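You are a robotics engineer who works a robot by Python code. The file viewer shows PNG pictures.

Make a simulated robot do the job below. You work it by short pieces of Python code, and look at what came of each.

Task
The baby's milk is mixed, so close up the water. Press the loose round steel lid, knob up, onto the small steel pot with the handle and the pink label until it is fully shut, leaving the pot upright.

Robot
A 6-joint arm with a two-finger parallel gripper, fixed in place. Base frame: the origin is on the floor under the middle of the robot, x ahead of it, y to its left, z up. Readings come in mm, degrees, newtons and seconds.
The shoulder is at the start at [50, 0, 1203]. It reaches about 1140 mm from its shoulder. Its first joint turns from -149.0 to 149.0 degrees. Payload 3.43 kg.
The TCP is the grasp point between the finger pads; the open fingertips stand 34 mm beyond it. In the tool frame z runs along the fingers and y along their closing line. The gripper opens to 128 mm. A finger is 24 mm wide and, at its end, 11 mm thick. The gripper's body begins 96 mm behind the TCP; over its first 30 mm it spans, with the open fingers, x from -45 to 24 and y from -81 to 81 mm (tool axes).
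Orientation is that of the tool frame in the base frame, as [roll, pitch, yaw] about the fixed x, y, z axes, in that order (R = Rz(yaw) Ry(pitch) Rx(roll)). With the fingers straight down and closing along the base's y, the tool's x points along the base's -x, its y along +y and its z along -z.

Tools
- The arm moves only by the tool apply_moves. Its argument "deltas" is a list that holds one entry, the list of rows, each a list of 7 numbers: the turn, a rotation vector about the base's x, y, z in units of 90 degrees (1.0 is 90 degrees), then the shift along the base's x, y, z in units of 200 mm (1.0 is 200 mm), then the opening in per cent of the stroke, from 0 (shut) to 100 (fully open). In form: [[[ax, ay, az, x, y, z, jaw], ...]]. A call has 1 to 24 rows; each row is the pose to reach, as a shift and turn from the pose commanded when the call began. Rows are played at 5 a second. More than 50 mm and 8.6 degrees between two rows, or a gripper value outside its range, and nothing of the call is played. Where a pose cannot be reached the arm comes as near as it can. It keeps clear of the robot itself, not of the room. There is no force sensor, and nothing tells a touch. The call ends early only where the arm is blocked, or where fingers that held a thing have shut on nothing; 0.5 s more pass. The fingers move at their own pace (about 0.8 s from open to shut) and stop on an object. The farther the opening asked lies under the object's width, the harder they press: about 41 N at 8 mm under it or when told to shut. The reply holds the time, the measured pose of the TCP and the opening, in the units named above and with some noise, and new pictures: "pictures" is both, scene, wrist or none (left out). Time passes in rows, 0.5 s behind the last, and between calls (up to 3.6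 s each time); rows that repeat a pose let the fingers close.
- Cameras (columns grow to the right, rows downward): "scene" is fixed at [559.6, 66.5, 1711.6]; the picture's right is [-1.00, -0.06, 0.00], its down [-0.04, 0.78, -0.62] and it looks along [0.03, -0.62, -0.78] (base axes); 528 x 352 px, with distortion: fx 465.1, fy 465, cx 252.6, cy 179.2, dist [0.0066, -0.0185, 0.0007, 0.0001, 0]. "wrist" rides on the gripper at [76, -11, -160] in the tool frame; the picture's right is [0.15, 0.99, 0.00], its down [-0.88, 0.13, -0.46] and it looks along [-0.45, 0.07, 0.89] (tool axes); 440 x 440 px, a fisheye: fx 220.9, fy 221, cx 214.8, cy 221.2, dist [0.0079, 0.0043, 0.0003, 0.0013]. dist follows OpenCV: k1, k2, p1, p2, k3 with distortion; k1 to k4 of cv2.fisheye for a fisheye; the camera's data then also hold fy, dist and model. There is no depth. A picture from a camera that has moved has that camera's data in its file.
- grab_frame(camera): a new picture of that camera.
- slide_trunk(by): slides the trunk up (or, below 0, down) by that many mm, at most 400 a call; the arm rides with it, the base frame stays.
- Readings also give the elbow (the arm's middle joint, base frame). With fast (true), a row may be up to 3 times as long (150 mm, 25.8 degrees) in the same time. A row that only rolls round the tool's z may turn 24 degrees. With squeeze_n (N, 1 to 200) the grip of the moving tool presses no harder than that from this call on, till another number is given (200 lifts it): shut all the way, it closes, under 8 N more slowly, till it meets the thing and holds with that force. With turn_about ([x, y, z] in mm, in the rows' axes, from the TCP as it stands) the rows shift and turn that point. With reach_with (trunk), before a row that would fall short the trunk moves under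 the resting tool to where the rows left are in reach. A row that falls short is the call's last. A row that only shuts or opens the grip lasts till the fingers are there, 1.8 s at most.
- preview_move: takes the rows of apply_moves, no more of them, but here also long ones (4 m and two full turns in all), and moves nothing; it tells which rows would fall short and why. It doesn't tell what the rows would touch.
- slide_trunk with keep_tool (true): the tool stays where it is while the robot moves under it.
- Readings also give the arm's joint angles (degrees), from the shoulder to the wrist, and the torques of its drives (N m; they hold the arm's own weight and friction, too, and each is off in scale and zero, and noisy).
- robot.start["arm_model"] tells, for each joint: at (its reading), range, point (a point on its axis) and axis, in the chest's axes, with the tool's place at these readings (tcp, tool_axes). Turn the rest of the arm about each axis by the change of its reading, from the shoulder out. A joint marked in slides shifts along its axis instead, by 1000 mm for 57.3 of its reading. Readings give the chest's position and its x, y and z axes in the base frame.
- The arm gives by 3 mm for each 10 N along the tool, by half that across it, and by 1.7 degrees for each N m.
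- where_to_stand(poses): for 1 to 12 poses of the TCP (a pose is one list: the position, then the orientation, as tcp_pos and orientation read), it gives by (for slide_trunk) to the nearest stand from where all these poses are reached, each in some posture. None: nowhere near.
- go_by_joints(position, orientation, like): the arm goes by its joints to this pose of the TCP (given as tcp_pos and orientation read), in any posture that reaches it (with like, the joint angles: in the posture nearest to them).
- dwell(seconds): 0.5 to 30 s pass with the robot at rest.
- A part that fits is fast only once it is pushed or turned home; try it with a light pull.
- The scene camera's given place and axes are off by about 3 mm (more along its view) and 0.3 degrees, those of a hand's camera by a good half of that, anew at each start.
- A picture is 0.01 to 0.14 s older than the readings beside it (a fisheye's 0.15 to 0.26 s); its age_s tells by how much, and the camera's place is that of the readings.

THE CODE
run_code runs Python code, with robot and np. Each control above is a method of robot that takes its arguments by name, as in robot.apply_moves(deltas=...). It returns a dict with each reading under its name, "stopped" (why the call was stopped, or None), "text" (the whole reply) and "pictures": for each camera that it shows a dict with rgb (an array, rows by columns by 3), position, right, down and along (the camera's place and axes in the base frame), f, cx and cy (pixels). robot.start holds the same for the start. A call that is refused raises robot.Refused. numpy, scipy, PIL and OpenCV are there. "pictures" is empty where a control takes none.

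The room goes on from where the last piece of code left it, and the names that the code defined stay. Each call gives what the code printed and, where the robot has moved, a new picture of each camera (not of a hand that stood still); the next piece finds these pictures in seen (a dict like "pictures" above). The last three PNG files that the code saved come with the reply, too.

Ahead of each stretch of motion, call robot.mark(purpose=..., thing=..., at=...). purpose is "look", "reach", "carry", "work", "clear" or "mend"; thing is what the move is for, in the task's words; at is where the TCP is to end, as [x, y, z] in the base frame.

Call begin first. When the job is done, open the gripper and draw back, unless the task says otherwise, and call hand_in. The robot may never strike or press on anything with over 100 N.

Request:
begin()

```text
The code runs in /workdir/runs/start0.
time: 0.0
tcp_pos: [223.6, -550.2, 1148.8]
orientation: [-180.0, 0.0, -180.0]
gripper_width: 127.9
joint angles: [72.5, 108.5, 0.0, 5.1, 0.0, -108.5, -72.5]
joint torques: [-2.23, 17.97, 0.25, 8.74, 0.02, 0.04, -0.14]
elbow: [196.6, -459.7, 1362.5]
trunk travel left (down, up): [-678.0, 32.0]
chest position: [0.4, -0.5, 1202.8]
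chest axes: [[1.0, 0.0002, 0.0002], [-0.0002, 1.0, 0.0], [-0.0002, 0.0, 1.0]]
at 0 s; pictures: scene, wrist
```

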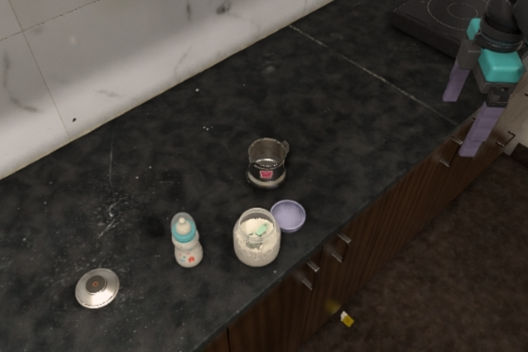

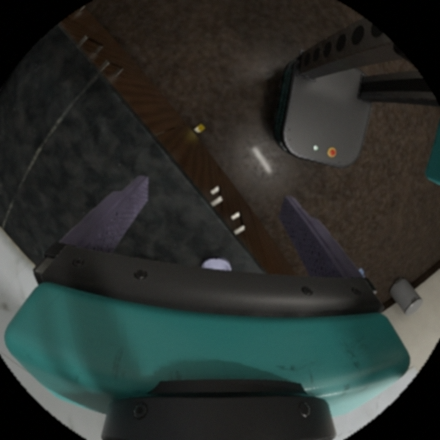

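```python
import numpy as np, cv2
from PIL import Image
s=robot.start
for k,v in s.items():
    if k!='pictures': print(k,v)
for c,p in s['pictures'].items():
    print(c,{k:v for k,v in p.items() if k!='rgb'})
def crop(rgb,box,sc,name):
    im=Image.fromarray(np.asarray(rgb).astype(np.uint8)).crop(box)
    im=im.resize((im.width*sc,im.height*sc),Image.BICUBIC); im.save(name)
fr=[s['pictures']['scene']['rgb'].astype(float)]
for i in range(7):
    r=robot.grab_frame(camera='scene'); fr.append(r['pictures']['scene']['rgb'].astype(float))
S0=np.mean(fr,0)
crop(S0,(0,0,528,352),3,'a.png')
crop(S0,(230,125,310,205),12,'b.png')
crop(S0,(60,250,140,330),12,'c.png')
```

```text
stopped None
text time: 0.0
tcp_pos: [223.6, -550.2, 1148.8]
orientation: [-180.0, 0.0, -180.0]
gripper_width: 127.9
joint angles: [72.5, 108.5, 0.0, 5.1, 0.0, -108.5, -72.5]
joint torques: [-2.23, 17.97, 0.25, 8.74, 0.02, 0.04, -0.14]
elbow: [196.6, -459.7, 1362.5]
trunk travel left (down, up): [-678.0, 32.0]
chest position: [0.4, -0.5, 1202.8]
chest axes: [[1.0, 0.0002, 0.0002], [-0.0002, 1.0, 0.0], [-0.0002, 0.0, 1.0]]
time 0.0
tcp_pos [223.6, -550.2, 1148.8]
orientation [-180.0, 0.0, -180.0]
gripper_width 127.9
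joint angles [72.5, 108.5, 0.0, 5.1, 0.0, -108.5, -72.5]
joint torques [-2.23, 17.97, 0.25, 8.74, 0.02, 0.04, -0.14]
elbow [196.6, -459.7, 1362.5]
trunk travel left (down, up) [-678.0, 32.0]
chest position [0.4, -0.5, 1202.8]
chest axes [[1.0, 0.0002, 0.0002], [-0.0002, 1.0, 0.0], [-0.0002, 0.0, 1.0]]
arm_model {'at': [72.48, 108.53, 0.0, 5.06, 0.0, -108.53, -72.49], 'range': [[-147.0, 147.0], [38.0, 138.0], [0.0, 0.0], [0.0, 22.0], [-164.0, 164.0], [-115.0, 115.0], [-172.0, 172.0]], 'point': [[50.2, 0.0, -129.9], [50.2, 0.0, 0.1], [164.4, -361.6, 127.2], [195.4, -459.7, 161.7], [195.4, -459.7, 161.7], [223.9, -550.1, 193.4], [223.9, -550.1, 128.4]], 'axis': [[-0.0002, 0.0, -1.0], [-0.9536, -0.301, 0.0002], [0.0, 0.0, 0.0], [0.2855, -0.9042, 0.3177], [0.2855, -0.9042, 0.3177], [-0.9536, -0.301, 0.0002], [-0.0002, 0.0, -1.0]], 'slides': [False, False, False, True, False, False, False], 'tcp': [223.9, -550.1, -52.6], 'tool_axes': [[-1.0, -0.0002, 0.0002], [-0.0002, 1.0, 0.0], [-0.0002, 0.0, -1.0]]}
scene {'position': array([ 559.6,   66.5, 1711.6]), 'right': array([-0.9985, -0.0552,  0.    ]), 'down': array([-0.0432,  0.7804, -0.6237]), 'along': array([ 0.0345, -0.6228, -0.7816]), 'f': 465.1, 'cx': 252.6, 'cy': 179.2, 'fy': 465.0, 'dist': array([ 0.0066, -0.0185,  0.0007,  0.0001,  0.    ]), 'model': 'radial', 'age_s': 0.103}
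wrist {'position': array([ 148.7, -561.4, 1309.9]), 'right': array([-0.147 ,  0.9892, -0.002 ]), 'down': array([0.8803, 0.1317, 0.4556]), 'along': array([ 0.451 ,  0.0653, -0.8902]), 'f': 220.9, 'cx': 214.8, 'cy': 221.2, 'fy': 221.0, 'dist': array([0.0079, 0.0043, 0.0003, 0.0013]), 'model': 'fisheye', 'age_s': 0.216}
at 0 s; pictures: a.png, b.png, c.png
```

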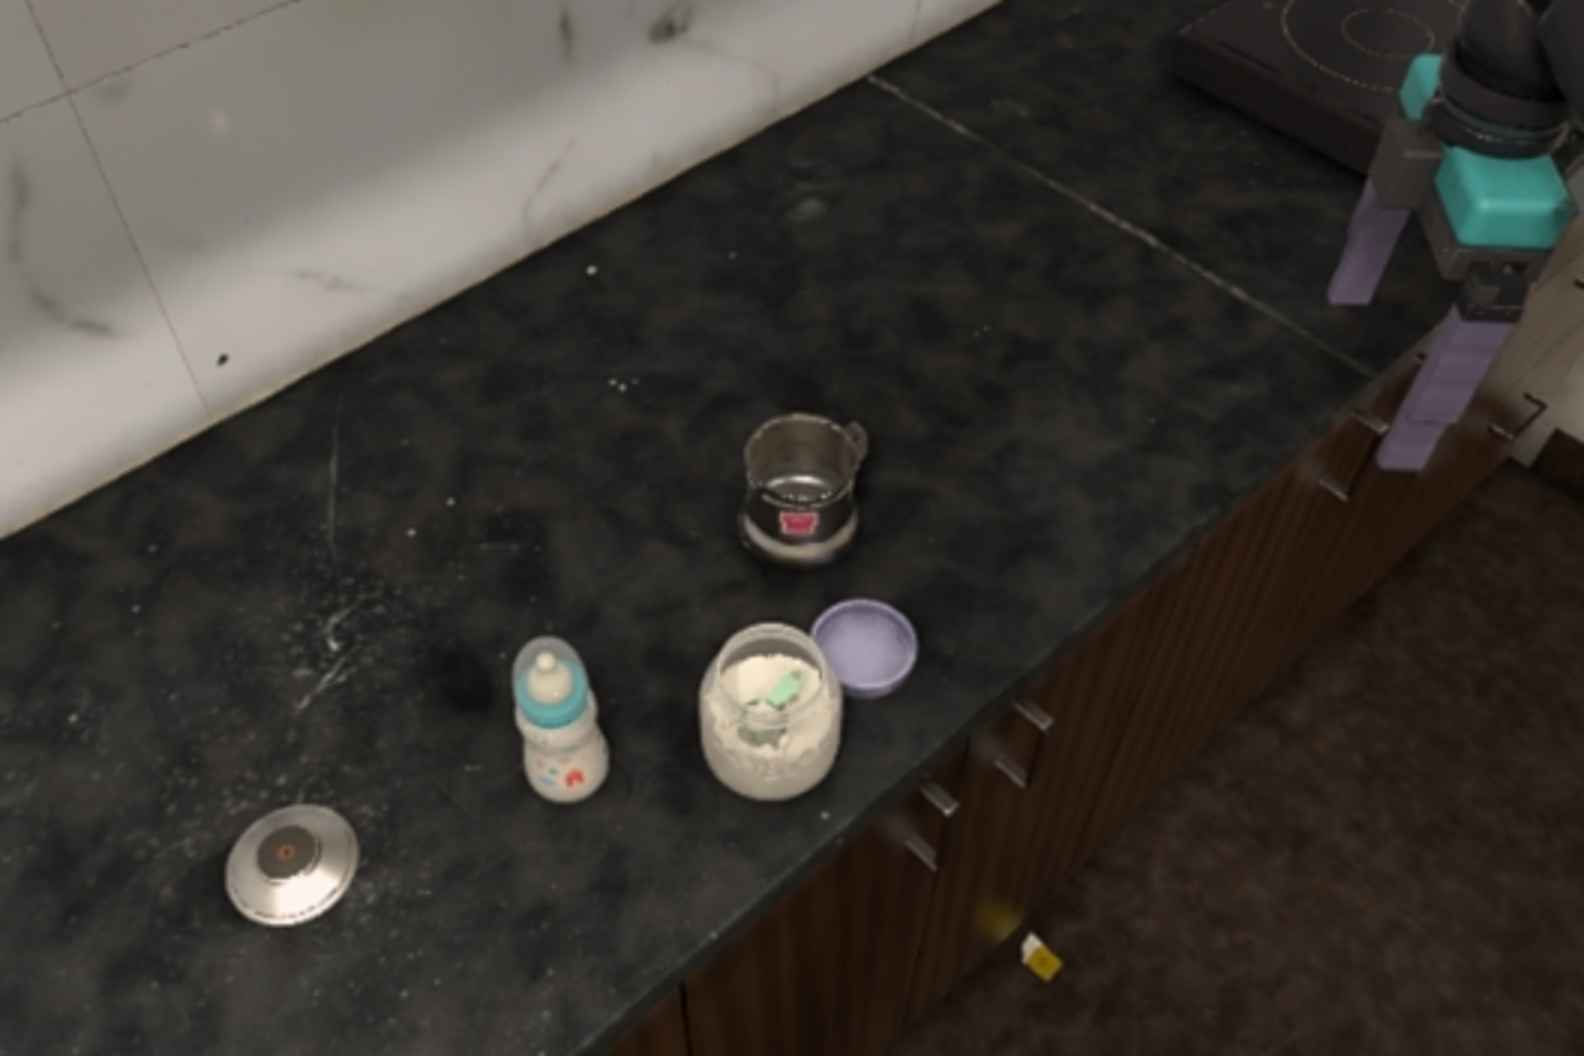

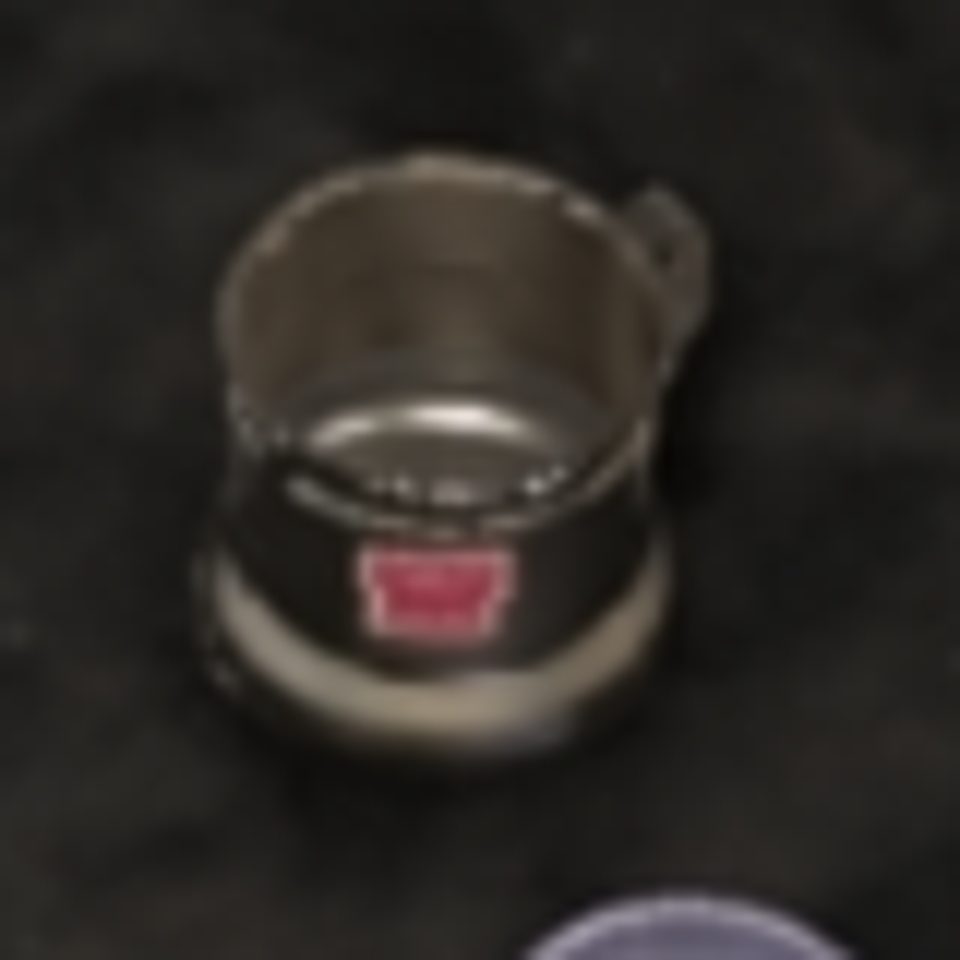

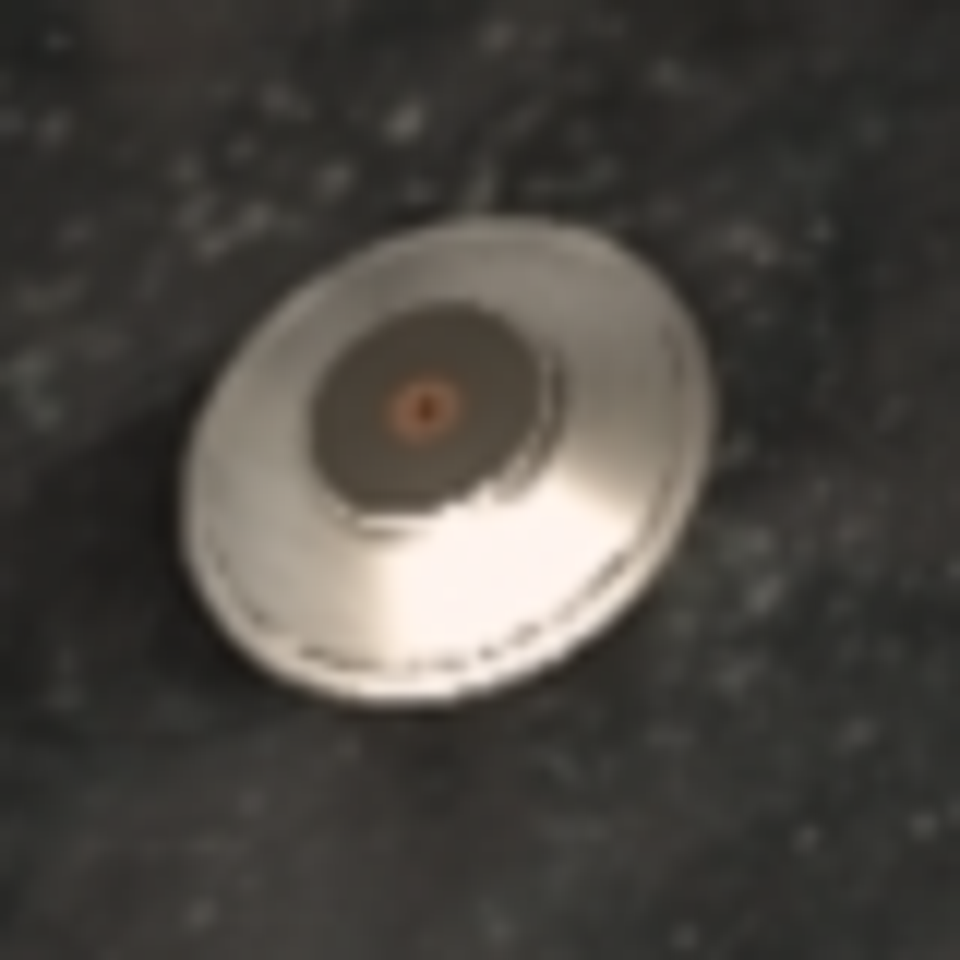

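```python
from scipy.spatial.transform import Rotation as Rot
from scipy.optimize import least_squares
def camR(c): 
    M=np.array([c['right'],c['down'],c['along']],float).T
    U,_,Vt=np.linalg.svd(M); return U@Vt
def K(c): return np.array([[c['f'],0,c['cx']],[0,c['fy'],c['cy']],[0,0,1.]])
def ray(c,uv):
    uv=np.array(uv,float).reshape(-1,1,2)
    if c['model']=='fisheye': n=cv2.fisheye.undistortPoints(uv,K(c),np.array(c['dist'],float))
    else: n=cv2.undistortPoints(uv,K(c),np.array(c['dist'],float))
    n=n.reshape(-1,2); d=np.c_[n,np.ones(len(n))]@camR(c).T
    return d/np.linalg.norm(d,axis=1)[:,None]
def proj(c,P):
    P=np.array(P,float).reshape(-1,3); q=(P-c['position'])@camR(c)
    if c['model']=='fisheye':
        r=np.hypot(q[:,0],q[:,1]); th=np.arctan2(r,q[:,2]); k=c['dist']
        td=th*(1+k[0]*th**2+k[1]*th**4+k[2]*th**6+k[3]*th**8)
        s=td/np.maximum(r,1e-9)
        return np.c_[c['f']*q[:,0]*s+c['cx'],c['fy']*q[:,1]*s+c['cy']]
    return cv2.projectPoints(q,np.zeros(3),np.zeros(3),K(c),np.array(c['dist'],float))[0].reshape(-1,2)
def onz(c,uv,z):
    d=ray(c,uv); t=(z-c['position'][2])/d[:,2]; return c['position']+d*t[:,None]
def tri(obs):
    A=np.zeros((3,3));b=np.zeros(3)
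    for c,uv in obs:
        d=ray(c,uv)[0];M=np.eye(3)-np.outer(d,d);A+=M;b+=M@c['position']
    P=np.linalg.solve(A,b); return P,[np.round(proj(c,P)[0]-uv,2) for c,uv in obs]
def avg(cam,n=8):
    ps=[robot.grab_frame(camera=cam)['pictures'][cam] for i in range(n)]
    c=dict(ps[-1]); c['rgb']=np.mean([p['rgb'].astype(float) for p in ps],0)
    for k in ['position','right','down','along']: c[k]=np.mean([p[k] for p in ps],0)
    return c
SC=dict(s['pictures']['scene']); SC['rgb']=S0
W0=avg('wrist')
def gam(x,g=0.6): return 255*(np.clip(x,0,255)/255)**g
crop(gam(W0['rgb']),(0,0,300,300),4,'a.png')
crop(gam(S0),(264,80,528,352),4,'b.png')
```

```text
at 0 s; pictures: a.png, b.png
```

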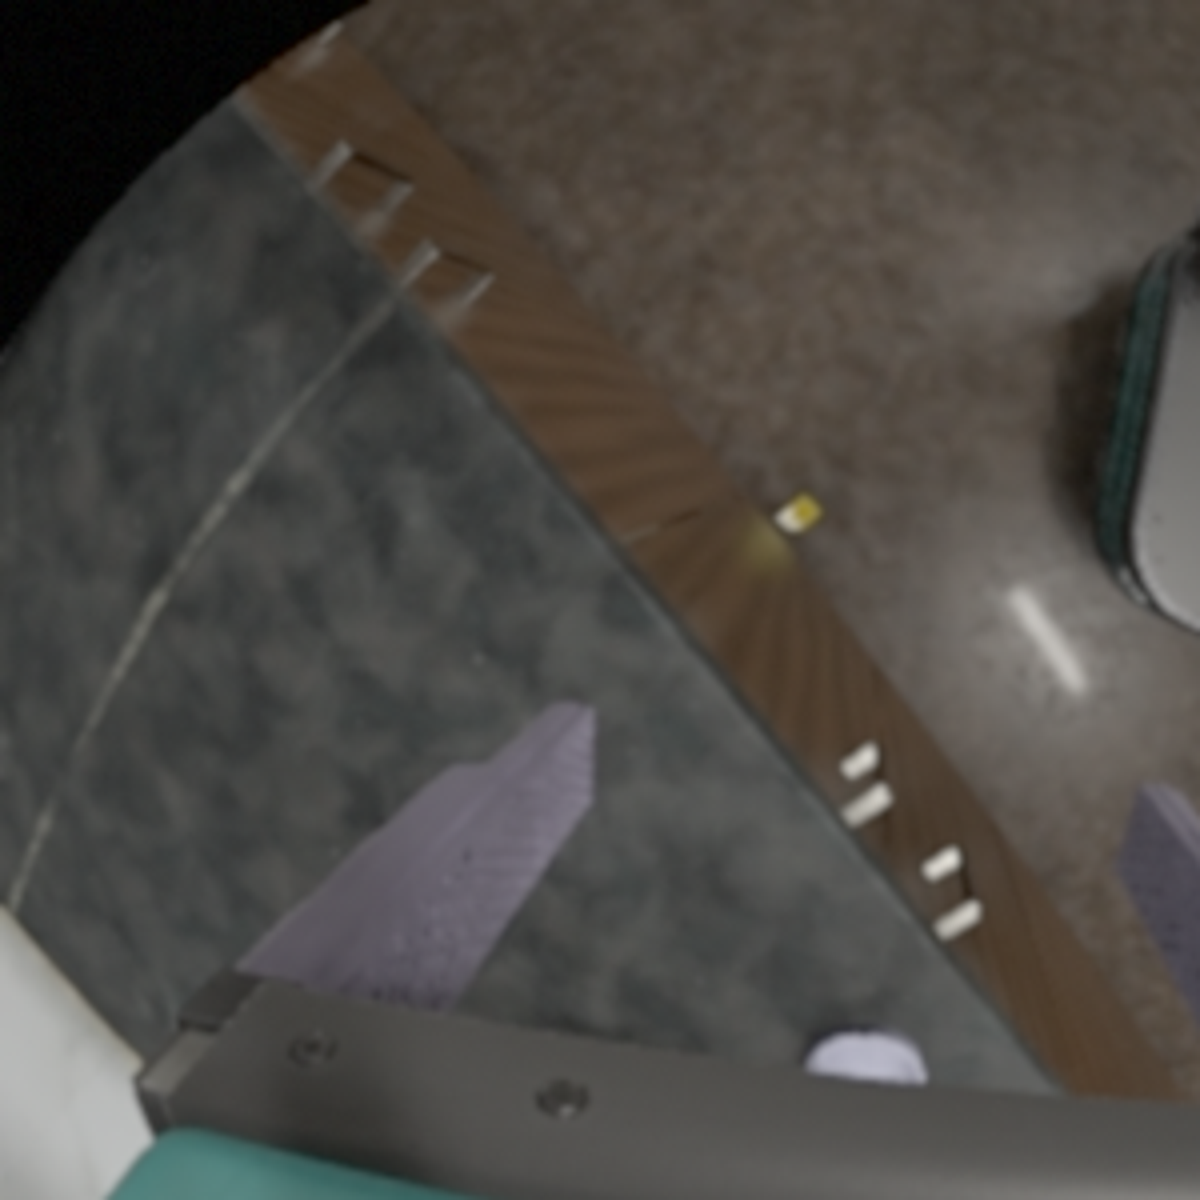

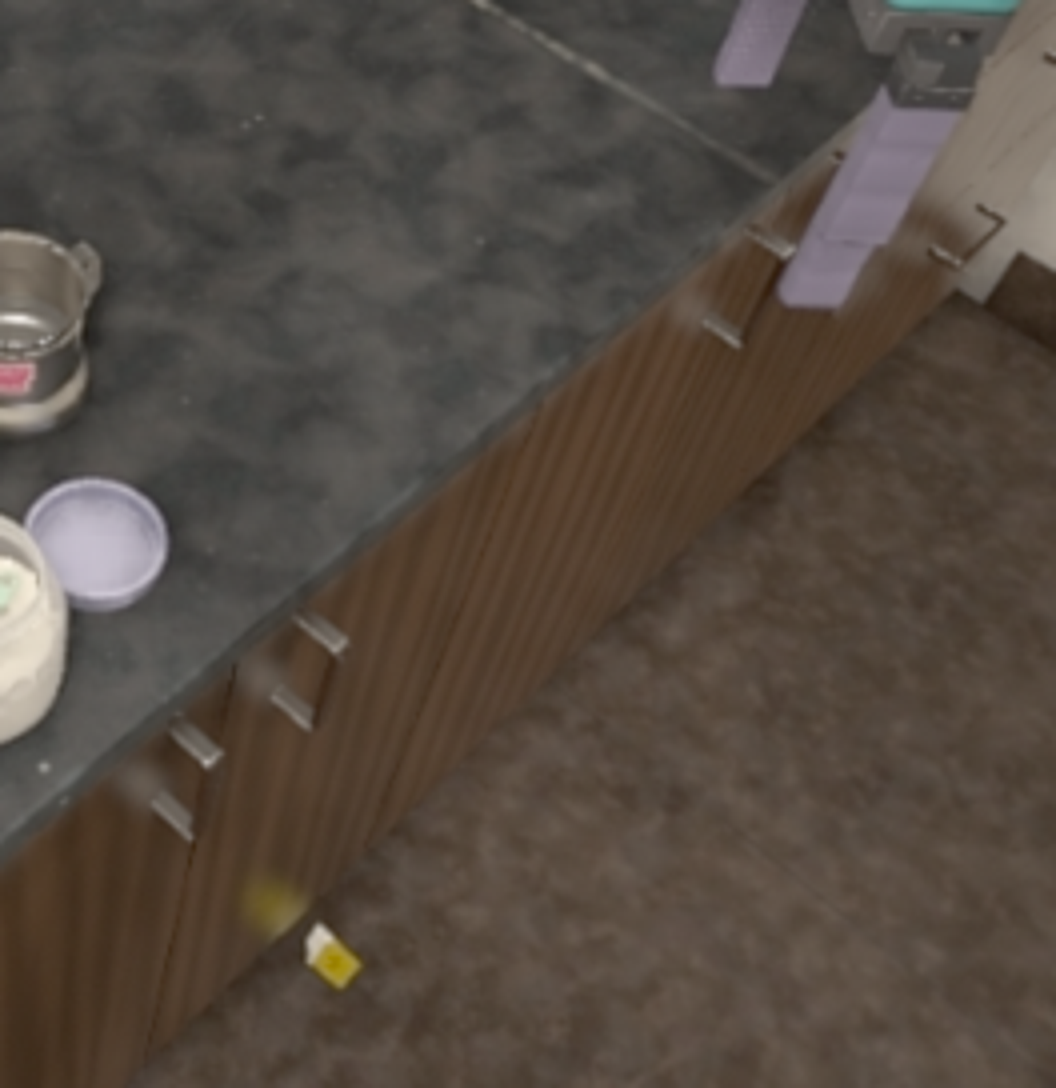

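```python
def px(x,y,box,sc): return np.array([box[0]+x/sc-0.5,box[1]+y/sc-0.5])
print('seam front',tri([(SC,px(776,184,(264,80),4)),(W0,px(398,292,(0,0),4))]))
print('seam back',tri([(SC,px(868,77,(0,0),3)),(W0,px(12,910,(0,0),4))]))
print('speck',tri([(SC,px(480,241,(264,80),4)),(W0,px(478,657,(0,0),4))]))
print('yellow',tri([(SC,px(338,965,(264,80),4)),(W0,px(805,511,(0,0),4))]))
for z in [850,870,900,920]:
    print(z,'lid',onz(SC,px(450,462,(60,250),12),z).round(1),'knob',onz(SC,px(426,408,(60,250),12),z+20).round(1),'pot',onz(SC,px(442,345,(230,125),12),z+70).round(1))
```

```text
seam front (array([  69.00378432, -828.87632459,  846.49254412]), [array([1.34, 1.01]), array([-1.39,  1.4 ])])
seam back (array([  516.07522925, -1261.12614237,   848.02518635]), [array([-0.02,  0.46]), array([-0.34,  0.14])])
speck (array([ 272.1514113 , -761.54989158,  852.27196271]), [array([0.59, 0.83]), array([-0.9 ,  0.72])])
yellow (array([ 228.65608219, -638.72329354,  -21.56710284]), [array([1.1 , 0.81]), array([-0.57,  0.61])])
850 lid [[ 892.4 -325.5  850. ]] knob [[ 891.1 -325.6  870. ]] pot [[ 567.4 -641.5  920. ]]
870 lid [[ 884.6 -316.4  870. ]] knob [[ 883.2 -316.3  890. ]] pot [[ 567.2 -623.7  940. ]]
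900 lid [[ 873.  -302.8  900. ]] knob [[ 871.4 -302.3  920. ]] pot [[ 566.9 -596.8  970. ]]
920 lid [[ 865.3 -293.7  920. ]] knob [[ 863.5 -293.   940. ]] pot [[ 566.7 -578.9  990. ]]
at 0 s; pictures: none, as the robot has not moved
```

```python
def circ(C,r,n=200):
    t=np.linspace(0,2*np.pi,n,endpoint=False); return np.array(C)+r*np.c_[np.cos(t),np.sin(t),0*t]
def fitc(c,uv,z):
    P=onz(c,uv,z)[:,:2]
    f=least_squares(lambda p:np.linalg.norm(P-p[:2],axis=1)-p[2],[*P.mean(0),30]); return f.x.round(1),np.abs(f.fun).max().round(2)
lid_o=[px(x,y,(60,250),12) for x,y in [(500,215),(600,233),(680,305),(716,410),(690,520),(620,612),(520,678),(410,706),(300,685),(220,620),(183,520),(200,420),(270,310),(380,240)]]
lid_k=[px(x,y,(60,250),12) for x,y in [(455,300),(515,325),(540,385),(515,455),(450,503),(390,516),(330,485),(310,430),(330,365),(385,318)]]
pot_r=[px(x,y,(230,125),12) for x,y in [(440,160),(530,178),(590,210),(650,280),(665,345),(642,432),(580,500),(500,527),(440,530),(360,515),(290,480),(240,415),(222,330),(270,238),(340,180)]]
for z in [850,860,870]: print('lid',z,fitc(SC,lid_o,z))
for z in [865,875,885]: print('knob',z,fitc(SC,lid_k,z))
for z in [910,920,930,940]: print('pot',z,fitc(SC,pot_r,z))
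p0=np.array(s['tcp_pos'])
for tgt in [[888,-321,1000],[888,-321,900],[567,-635,980]]:
    print(robot.preview_move(deltas=[[[0,0,0,*((np.array(tgt)-p0)/200),60]]])['text'])
print(robot.where_to_stand(poses=[[888,-321,900,-180,0,-180],[888,-321,1000,-180,0,-180],[567,-635,970,-180,0,-180]])['text'])
```

```text
lid 850 (array([ 892.8, -327.3,   43.7]), np.float64(0.91))
lid 860 (array([ 888.9, -322.7,   43.2]), np.float64(0.9))
lid 870 (array([ 885. , -318.1,   42.7]), np.float64(0.88))
knob 865 (array([ 893.3, -328.3,   18.8]), np.float64(0.59))
knob 875 (array([ 889.3, -323.6,   18.6]), np.float64(0.58))
knob 885 (array([ 885.4, -318.9,   18.4]), np.float64(0.58))
pot 910 (array([ 567.1, -651.2,   45.4]), np.float64(3.03))
pot 920 (array([ 567. , -642.2,   44.8]), np.float64(2.99))
pot 930 (array([ 566.9, -633.2,   44.2]), np.float64(2.95))
pot 940 (array([ 566.8, -624.3,   43.7]), np.float64(2.91))
every row is in reach
every row is in reach
every row is in reach
by: None
at 0 s; pictures: scene, wrist
```

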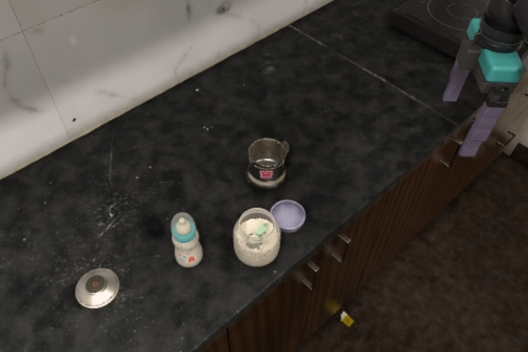

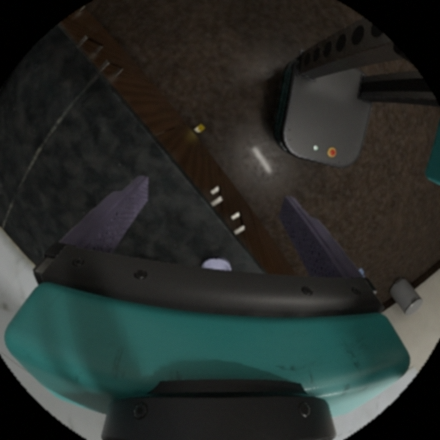

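```python
from scipy.interpolate import CubicSpline
cmd=np.array(s['tcp_pos'],float); jaw=100.
def show(r): 
    print({k:r[k] for k in ['stopped','time','tcp_pos','orientation','gripper_width','joint angles','joint torques','chest position']})
def plan(pts,step=40,j=None,nmin=3,rot=(0,0,0)):
    P=np.array([cmd]+[np.array(p,float) for p in pts])
    d=np.r_[0,np.cumsum(np.linalg.norm(np.diff(P,axis=0),axis=1))]
    cs=CubicSpline(d,P,bc_type='natural'); u=np.linspace(0,d[-1],400); Q=cs(u)
    L=np.r_[0,np.cumsum(np.linalg.norm(np.diff(Q,axis=0),axis=1))]
    n=nmin
    while True:
        w=np.minimum(np.minimum(np.arange(1,n+1),np.arange(n,0,-1)),3).astype(float)
        if w.max()/w.sum()*L[-1]<=step: break
        n+=1
    f=np.cumsum(w)/w.sum(); j=jaw if j is None else j
    return [[*(np.array(rot)*a/90),*((cs(np.interp(a*L[-1],L,u))-cmd)/200),jaw+(j-jaw)*a] for a in f]
def go(pts,step=40,j=None,nmin=3,rot=(0,0,0),**kw):
    global cmd,jaw
    rows=[[float(x) for x in r] for r in plan(pts,step,j,nmin,rot)]
    for r_ in rows: r_[6]=min(100.,max(0.,r_[6]))
    r=robot.apply_moves(deltas=[rows],**kw)
    cmd=np.array(pts[-1],float); jaw=rows[-1][6]; show(r); return r
robot.mark(purpose='reach',thing='the loose round steel lid',at=[888,-322,890])
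r=go([[660,-402,1120]],step=45)
W1=avg('wrist'); S1=avg('scene')
crop(gam(W1['rgb'],.75),(20,20,340,300),4,'a.png')
```

```text
{'stopped': None, 'time': 3.1, 'tcp_pos': [660.4, -401.3, 1121.0], 'orientation': [-180.0, -0.1, -180.0], 'gripper_width': 127.9, 'joint angles': [33.4, 102.7, 0.0, 13.1, -0.1, -102.7, -33.4], 'joint torques': [-1.6, 21.67, 0.43, 6.81, 0.11, 0.16, -0.15], 'chest position': [0.3, -0.5, 1202.8]}
at 3 s; pictures: scene, wrist, a.png
```

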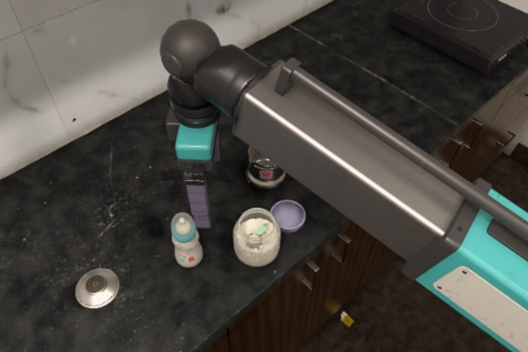

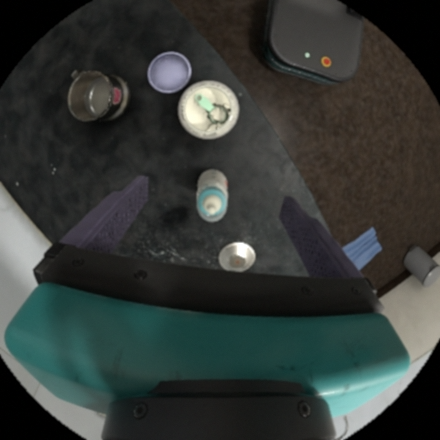

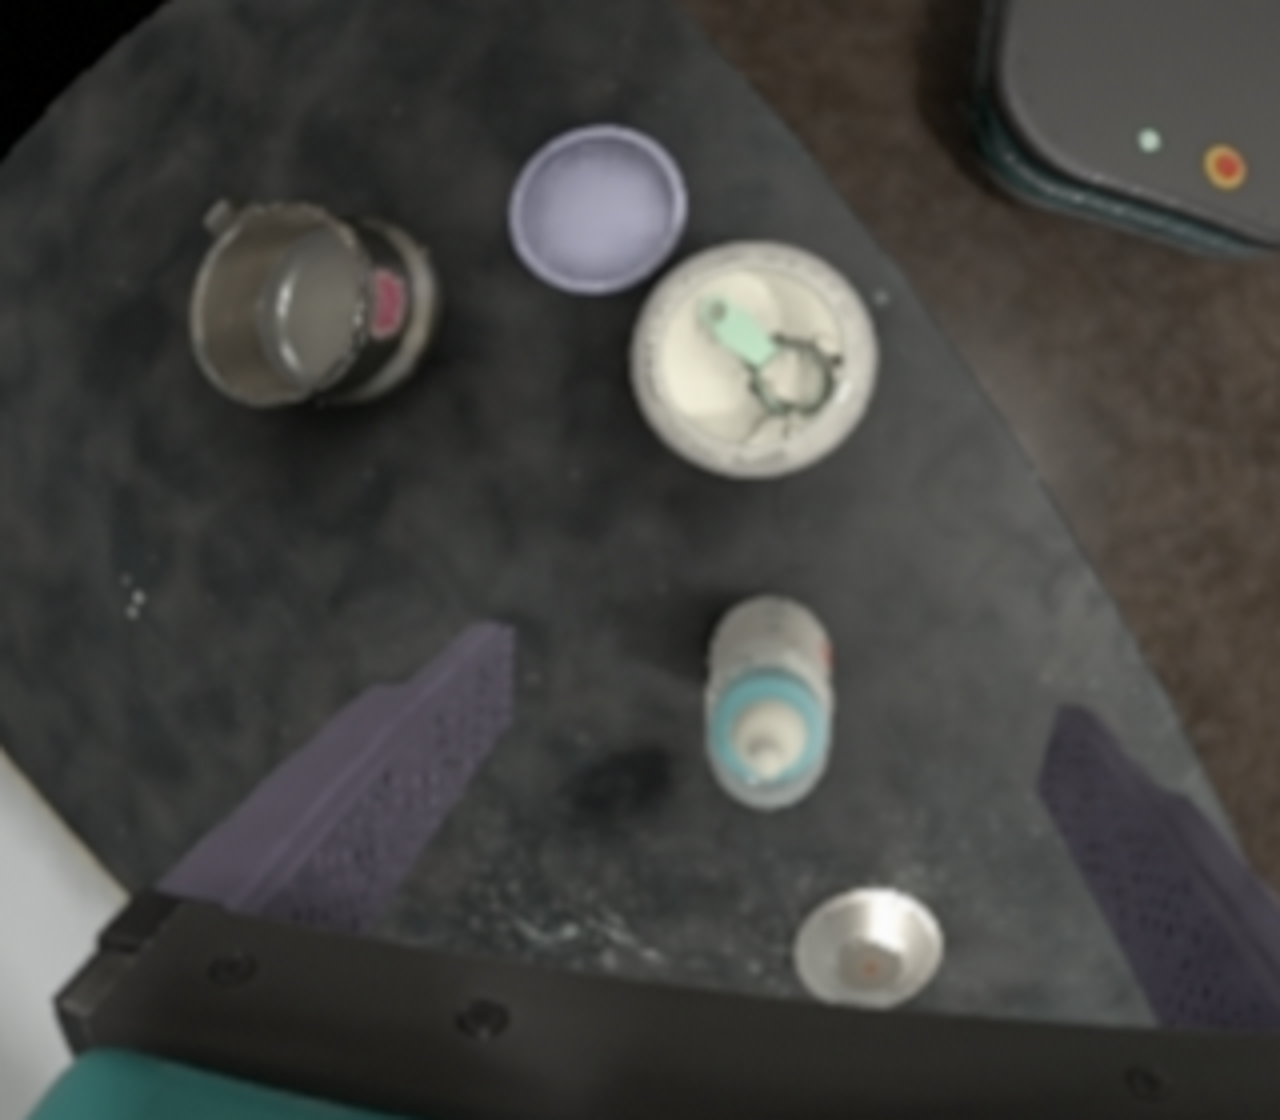

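```python
crop(gam(W1['rgb'],.7),(58,55,138,135),12,'a.png')
crop(W1['rgb'],(212,232,262,282),20,'b.png')
B=(20,20)
print('knob dot',tri([(SC,px(426,408,(60,250),12)),(W1,px(870,968,B,4))]))
print('speck',tri([(SC,px(825,815,(0,0),3)),(W1,px(881,297,B,4))]))
print('speck',tri([(SC,px(622,387,(0,0),3)),(W1,px(138,597,B,4))]))
print('speck',tri([(SC,px(612,382,(0,0),3)),(W1,px(132,612,B,4))]))
print('speck',tri([(SC,px(450,501,(0,0),3)),(W1,px(533,678,B,4))]))
print('label',tri([(SC,px(436,588,(230,125),12)),(W1,px(387,303,B,4))]))
print('teat',tri([(SC,px(546,661,(0,0),3)),(W1,px(768,762,B,4))]))
print('purple',tri([(SC,px(864,644,(0,0),3)),(W1,px(598,210,B,4))]))
```

```text
knob dot (array([ 883.68457729, -318.58850511,  881.00600497]), [array([1.29, 0.99]), array([-0.67,  1.18])])
speck (array([ 536.58279696, -374.80075641,  865.4037141 ]), [array([ 1.67, -0.24]), array([-0.02,  1.8 ])])
speck (array([ 727.58243215, -798.17373174,  830.40037043]), [array([0.53, 0.77]), array([-0.68,  0.69])])
speck (array([ 737.79242147, -805.50442402,  829.05835332]), [array([0.4 , 0.68]), array([-0.6 ,  0.54])])
speck (array([ 737.32113873, -486.45505478, 1019.84670977]), [array([26.43,  8.67]), array([-6.47, 37.  ])])
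label (array([ 563.2289343 , -576.33728209,  928.05142355]), [array([ 1.41, -0.32]), array([0.31, 1.82])])
teat (array([ 713.78474069, -399.46114589,  996.07017153]), [array([1.33, 0.73]), array([-0.8 ,  1.78])])
purple (array([ 513.66911693, -502.79359305,  883.04786897]), [array([ 1.05, -0.34]), array([0.24, 1.26])])
at 3 s; pictures: a.png, b.png
```

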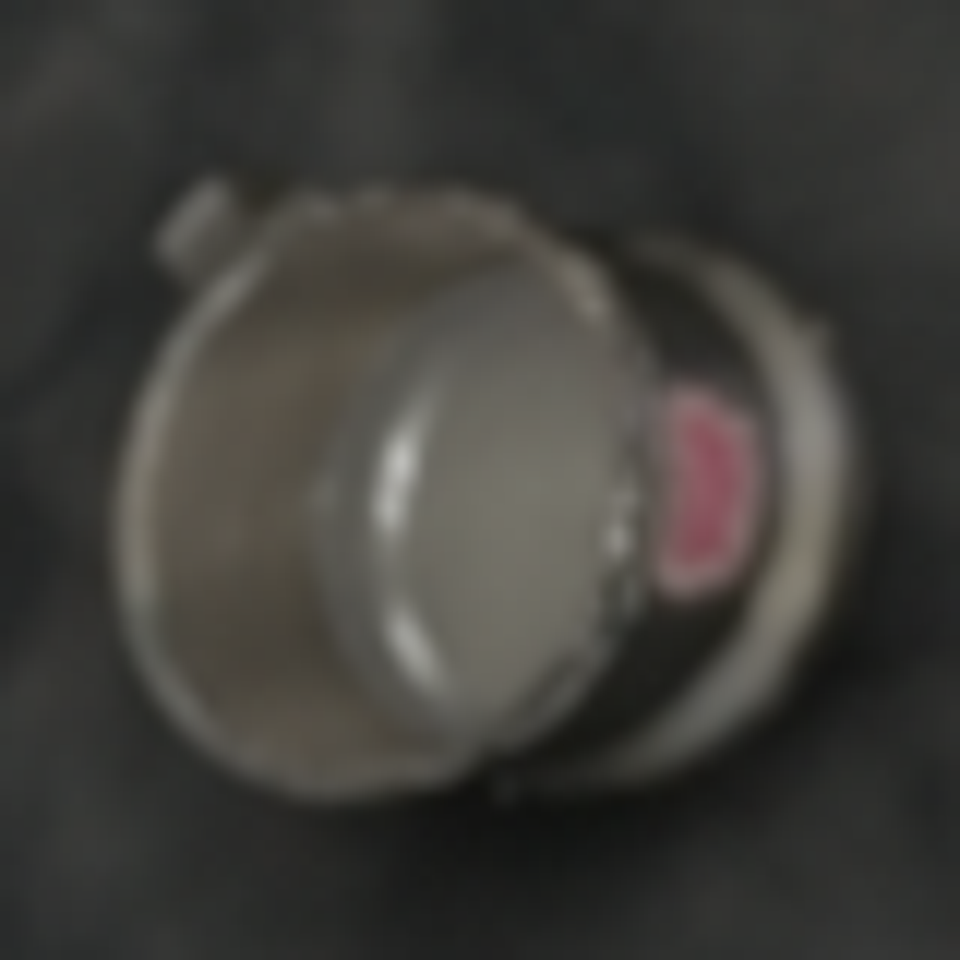

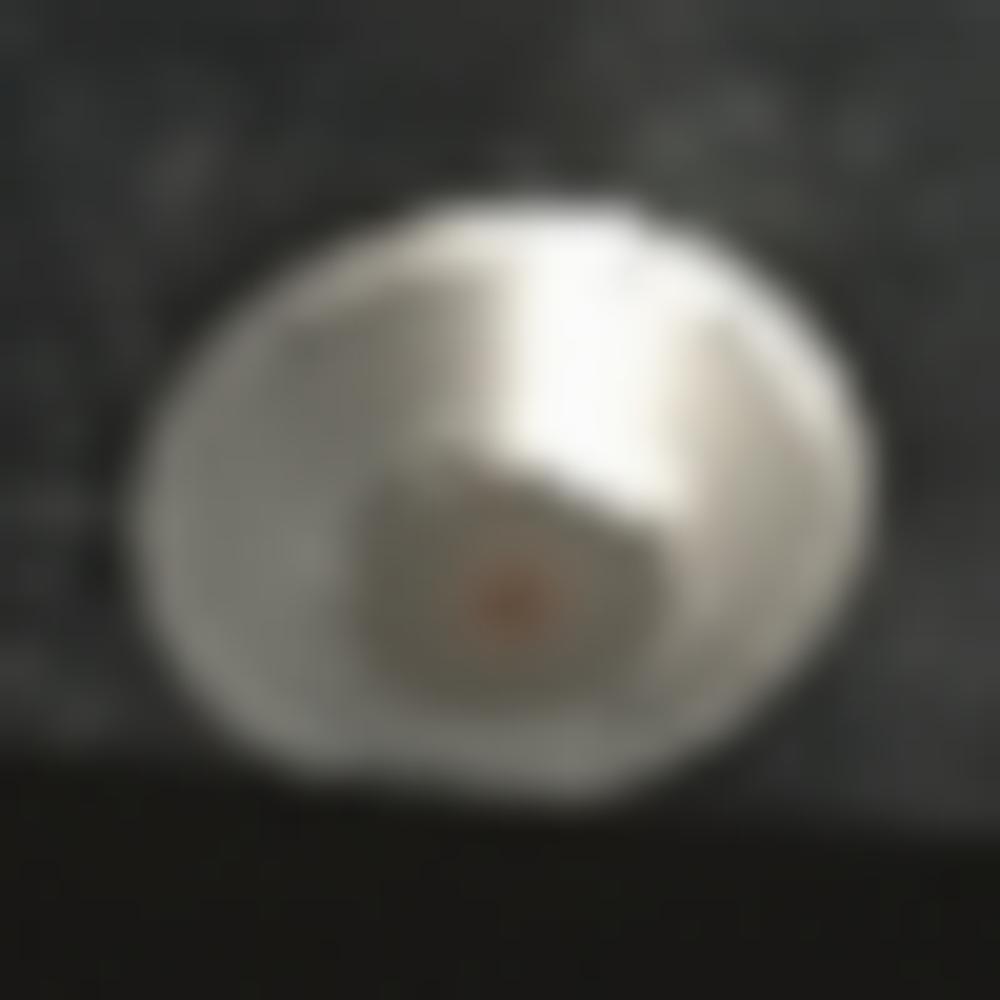

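```python
r=go([[800,-352,1090],[872,-326,1020],[886,-321,960]],step=45,j=86)
W2=avg('wrist'); S2=avg('scene')
crop(gam(W2['rgb'],.8),(140,100,300,260),6,'a.png')
crop(gam(S2,.8),(20,200,170,350),6,'b.png')
```

```text
{'stopped': None, 'time': 5.8, 'tcp_pos': [885.7, -321.0, 961.3], 'orientation': [-180.0, 0.0, -180.0], 'gripper_width': 109.1, 'joint angles': [21.0, 90.3, 0.0, 21.5, 0.0, -90.2, -21.0], 'joint torques': [-2.02, 27.91, 0.52, 0.33, 0.0, -0.03, -0.14], 'chest position': [0.6, -0.5, 1202.8]}
Traceback (most recent call last):
  File "code7", line 5, in <module>
    crop(gam(S2,.8),(20,200,170,350),6,'b.png')
         ~~~^^^^^^^
  File "code2", line 36, in gam
    def gam(x,g=0.6): return 255*(np.clip(x,0,255)/255)**g
                                  ~~~~~~~^^^^^^^^^
TypeError: '>=' not supported between instances of 'dict' and 'int'
at 6 s; pictures: scene, wrist, a.png
```

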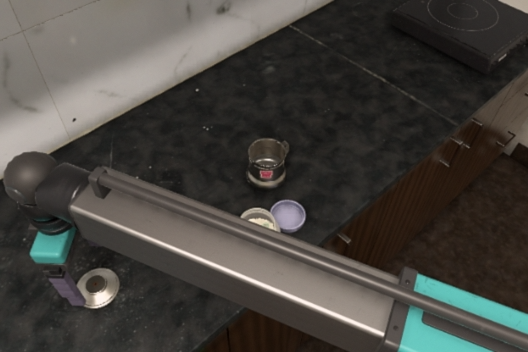

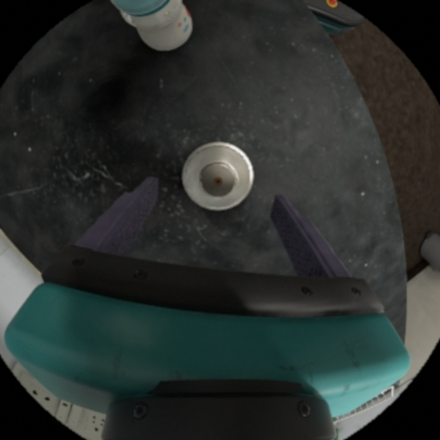

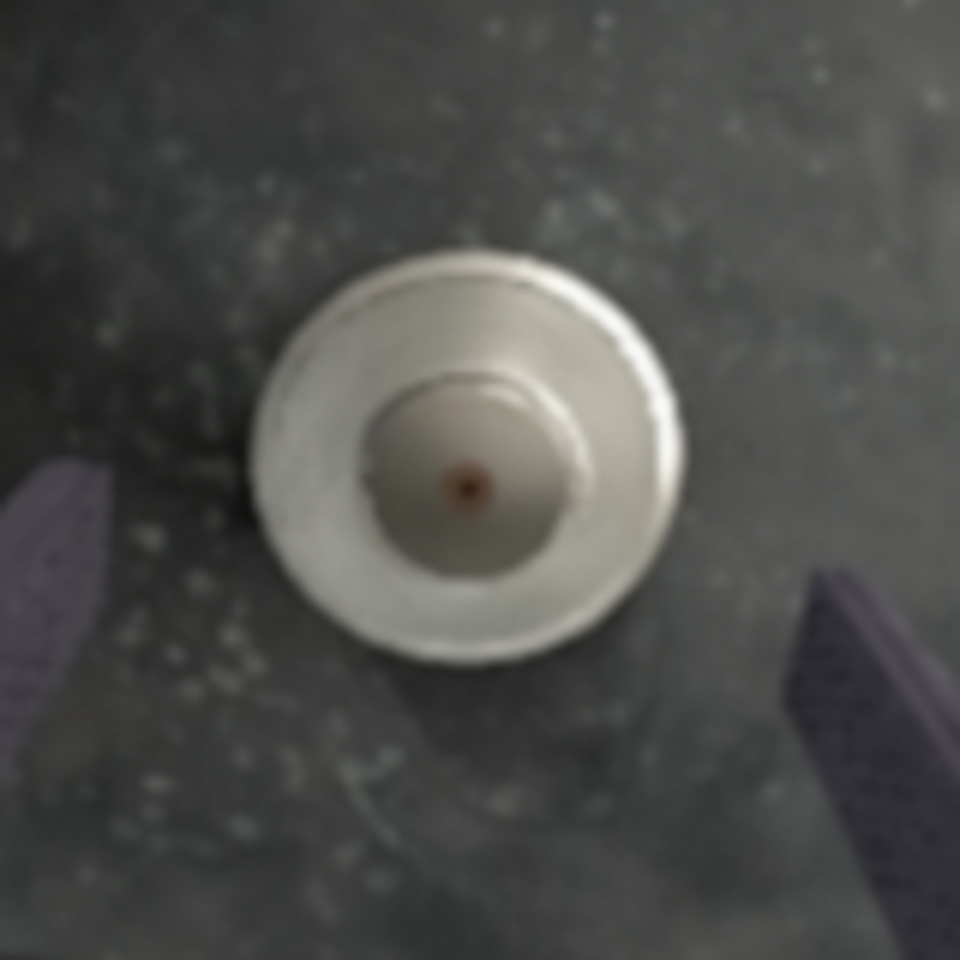

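```python
from scipy.ndimage import map_coordinates, gaussian_filter
def corr(c,p):
    R=camR(c); d=dict(c); d['position']=c['position']+R@np.array(p[:3]); R2=R@Rot.from_rotvec(np.radians(p[3:6])).as_matrix()
    d['right'],d['down'],d['along']=R2.T; return d
RES=1.5
xs=np.arange(0,1200,RES); ys=np.arange(-1250,0,RES)
def ortho(c,z):
    X,Y=np.meshgrid(xs,ys); uv=proj(c,np.c_[X.ravel(),Y.ravel(),np.full(X.size,z)])
    g=np.log(c['rgb'].mean(2)+8)
    return map_coordinates(g,[uv[:,1],uv[:,0]],order=3,cval=0).reshape(X.shape)
views={'S':SC,'W0':W0,'W1':W1,'W2':W2}
O={k:ortho(c,850) for k,c in views.items()}
im=np.vstack([np.hstack([O['S'],O['W0']]),np.hstack([O['W1'],O['W2']])])
Image.fromarray(np.clip((im-3)*130,0,255).astype(np.uint8)).save('a.png')
crop(gam(S2['rgb'],.8),(20,220,140,340),8,'b.png')
```

```text
at 6 s; pictures: a.png, b.png
```

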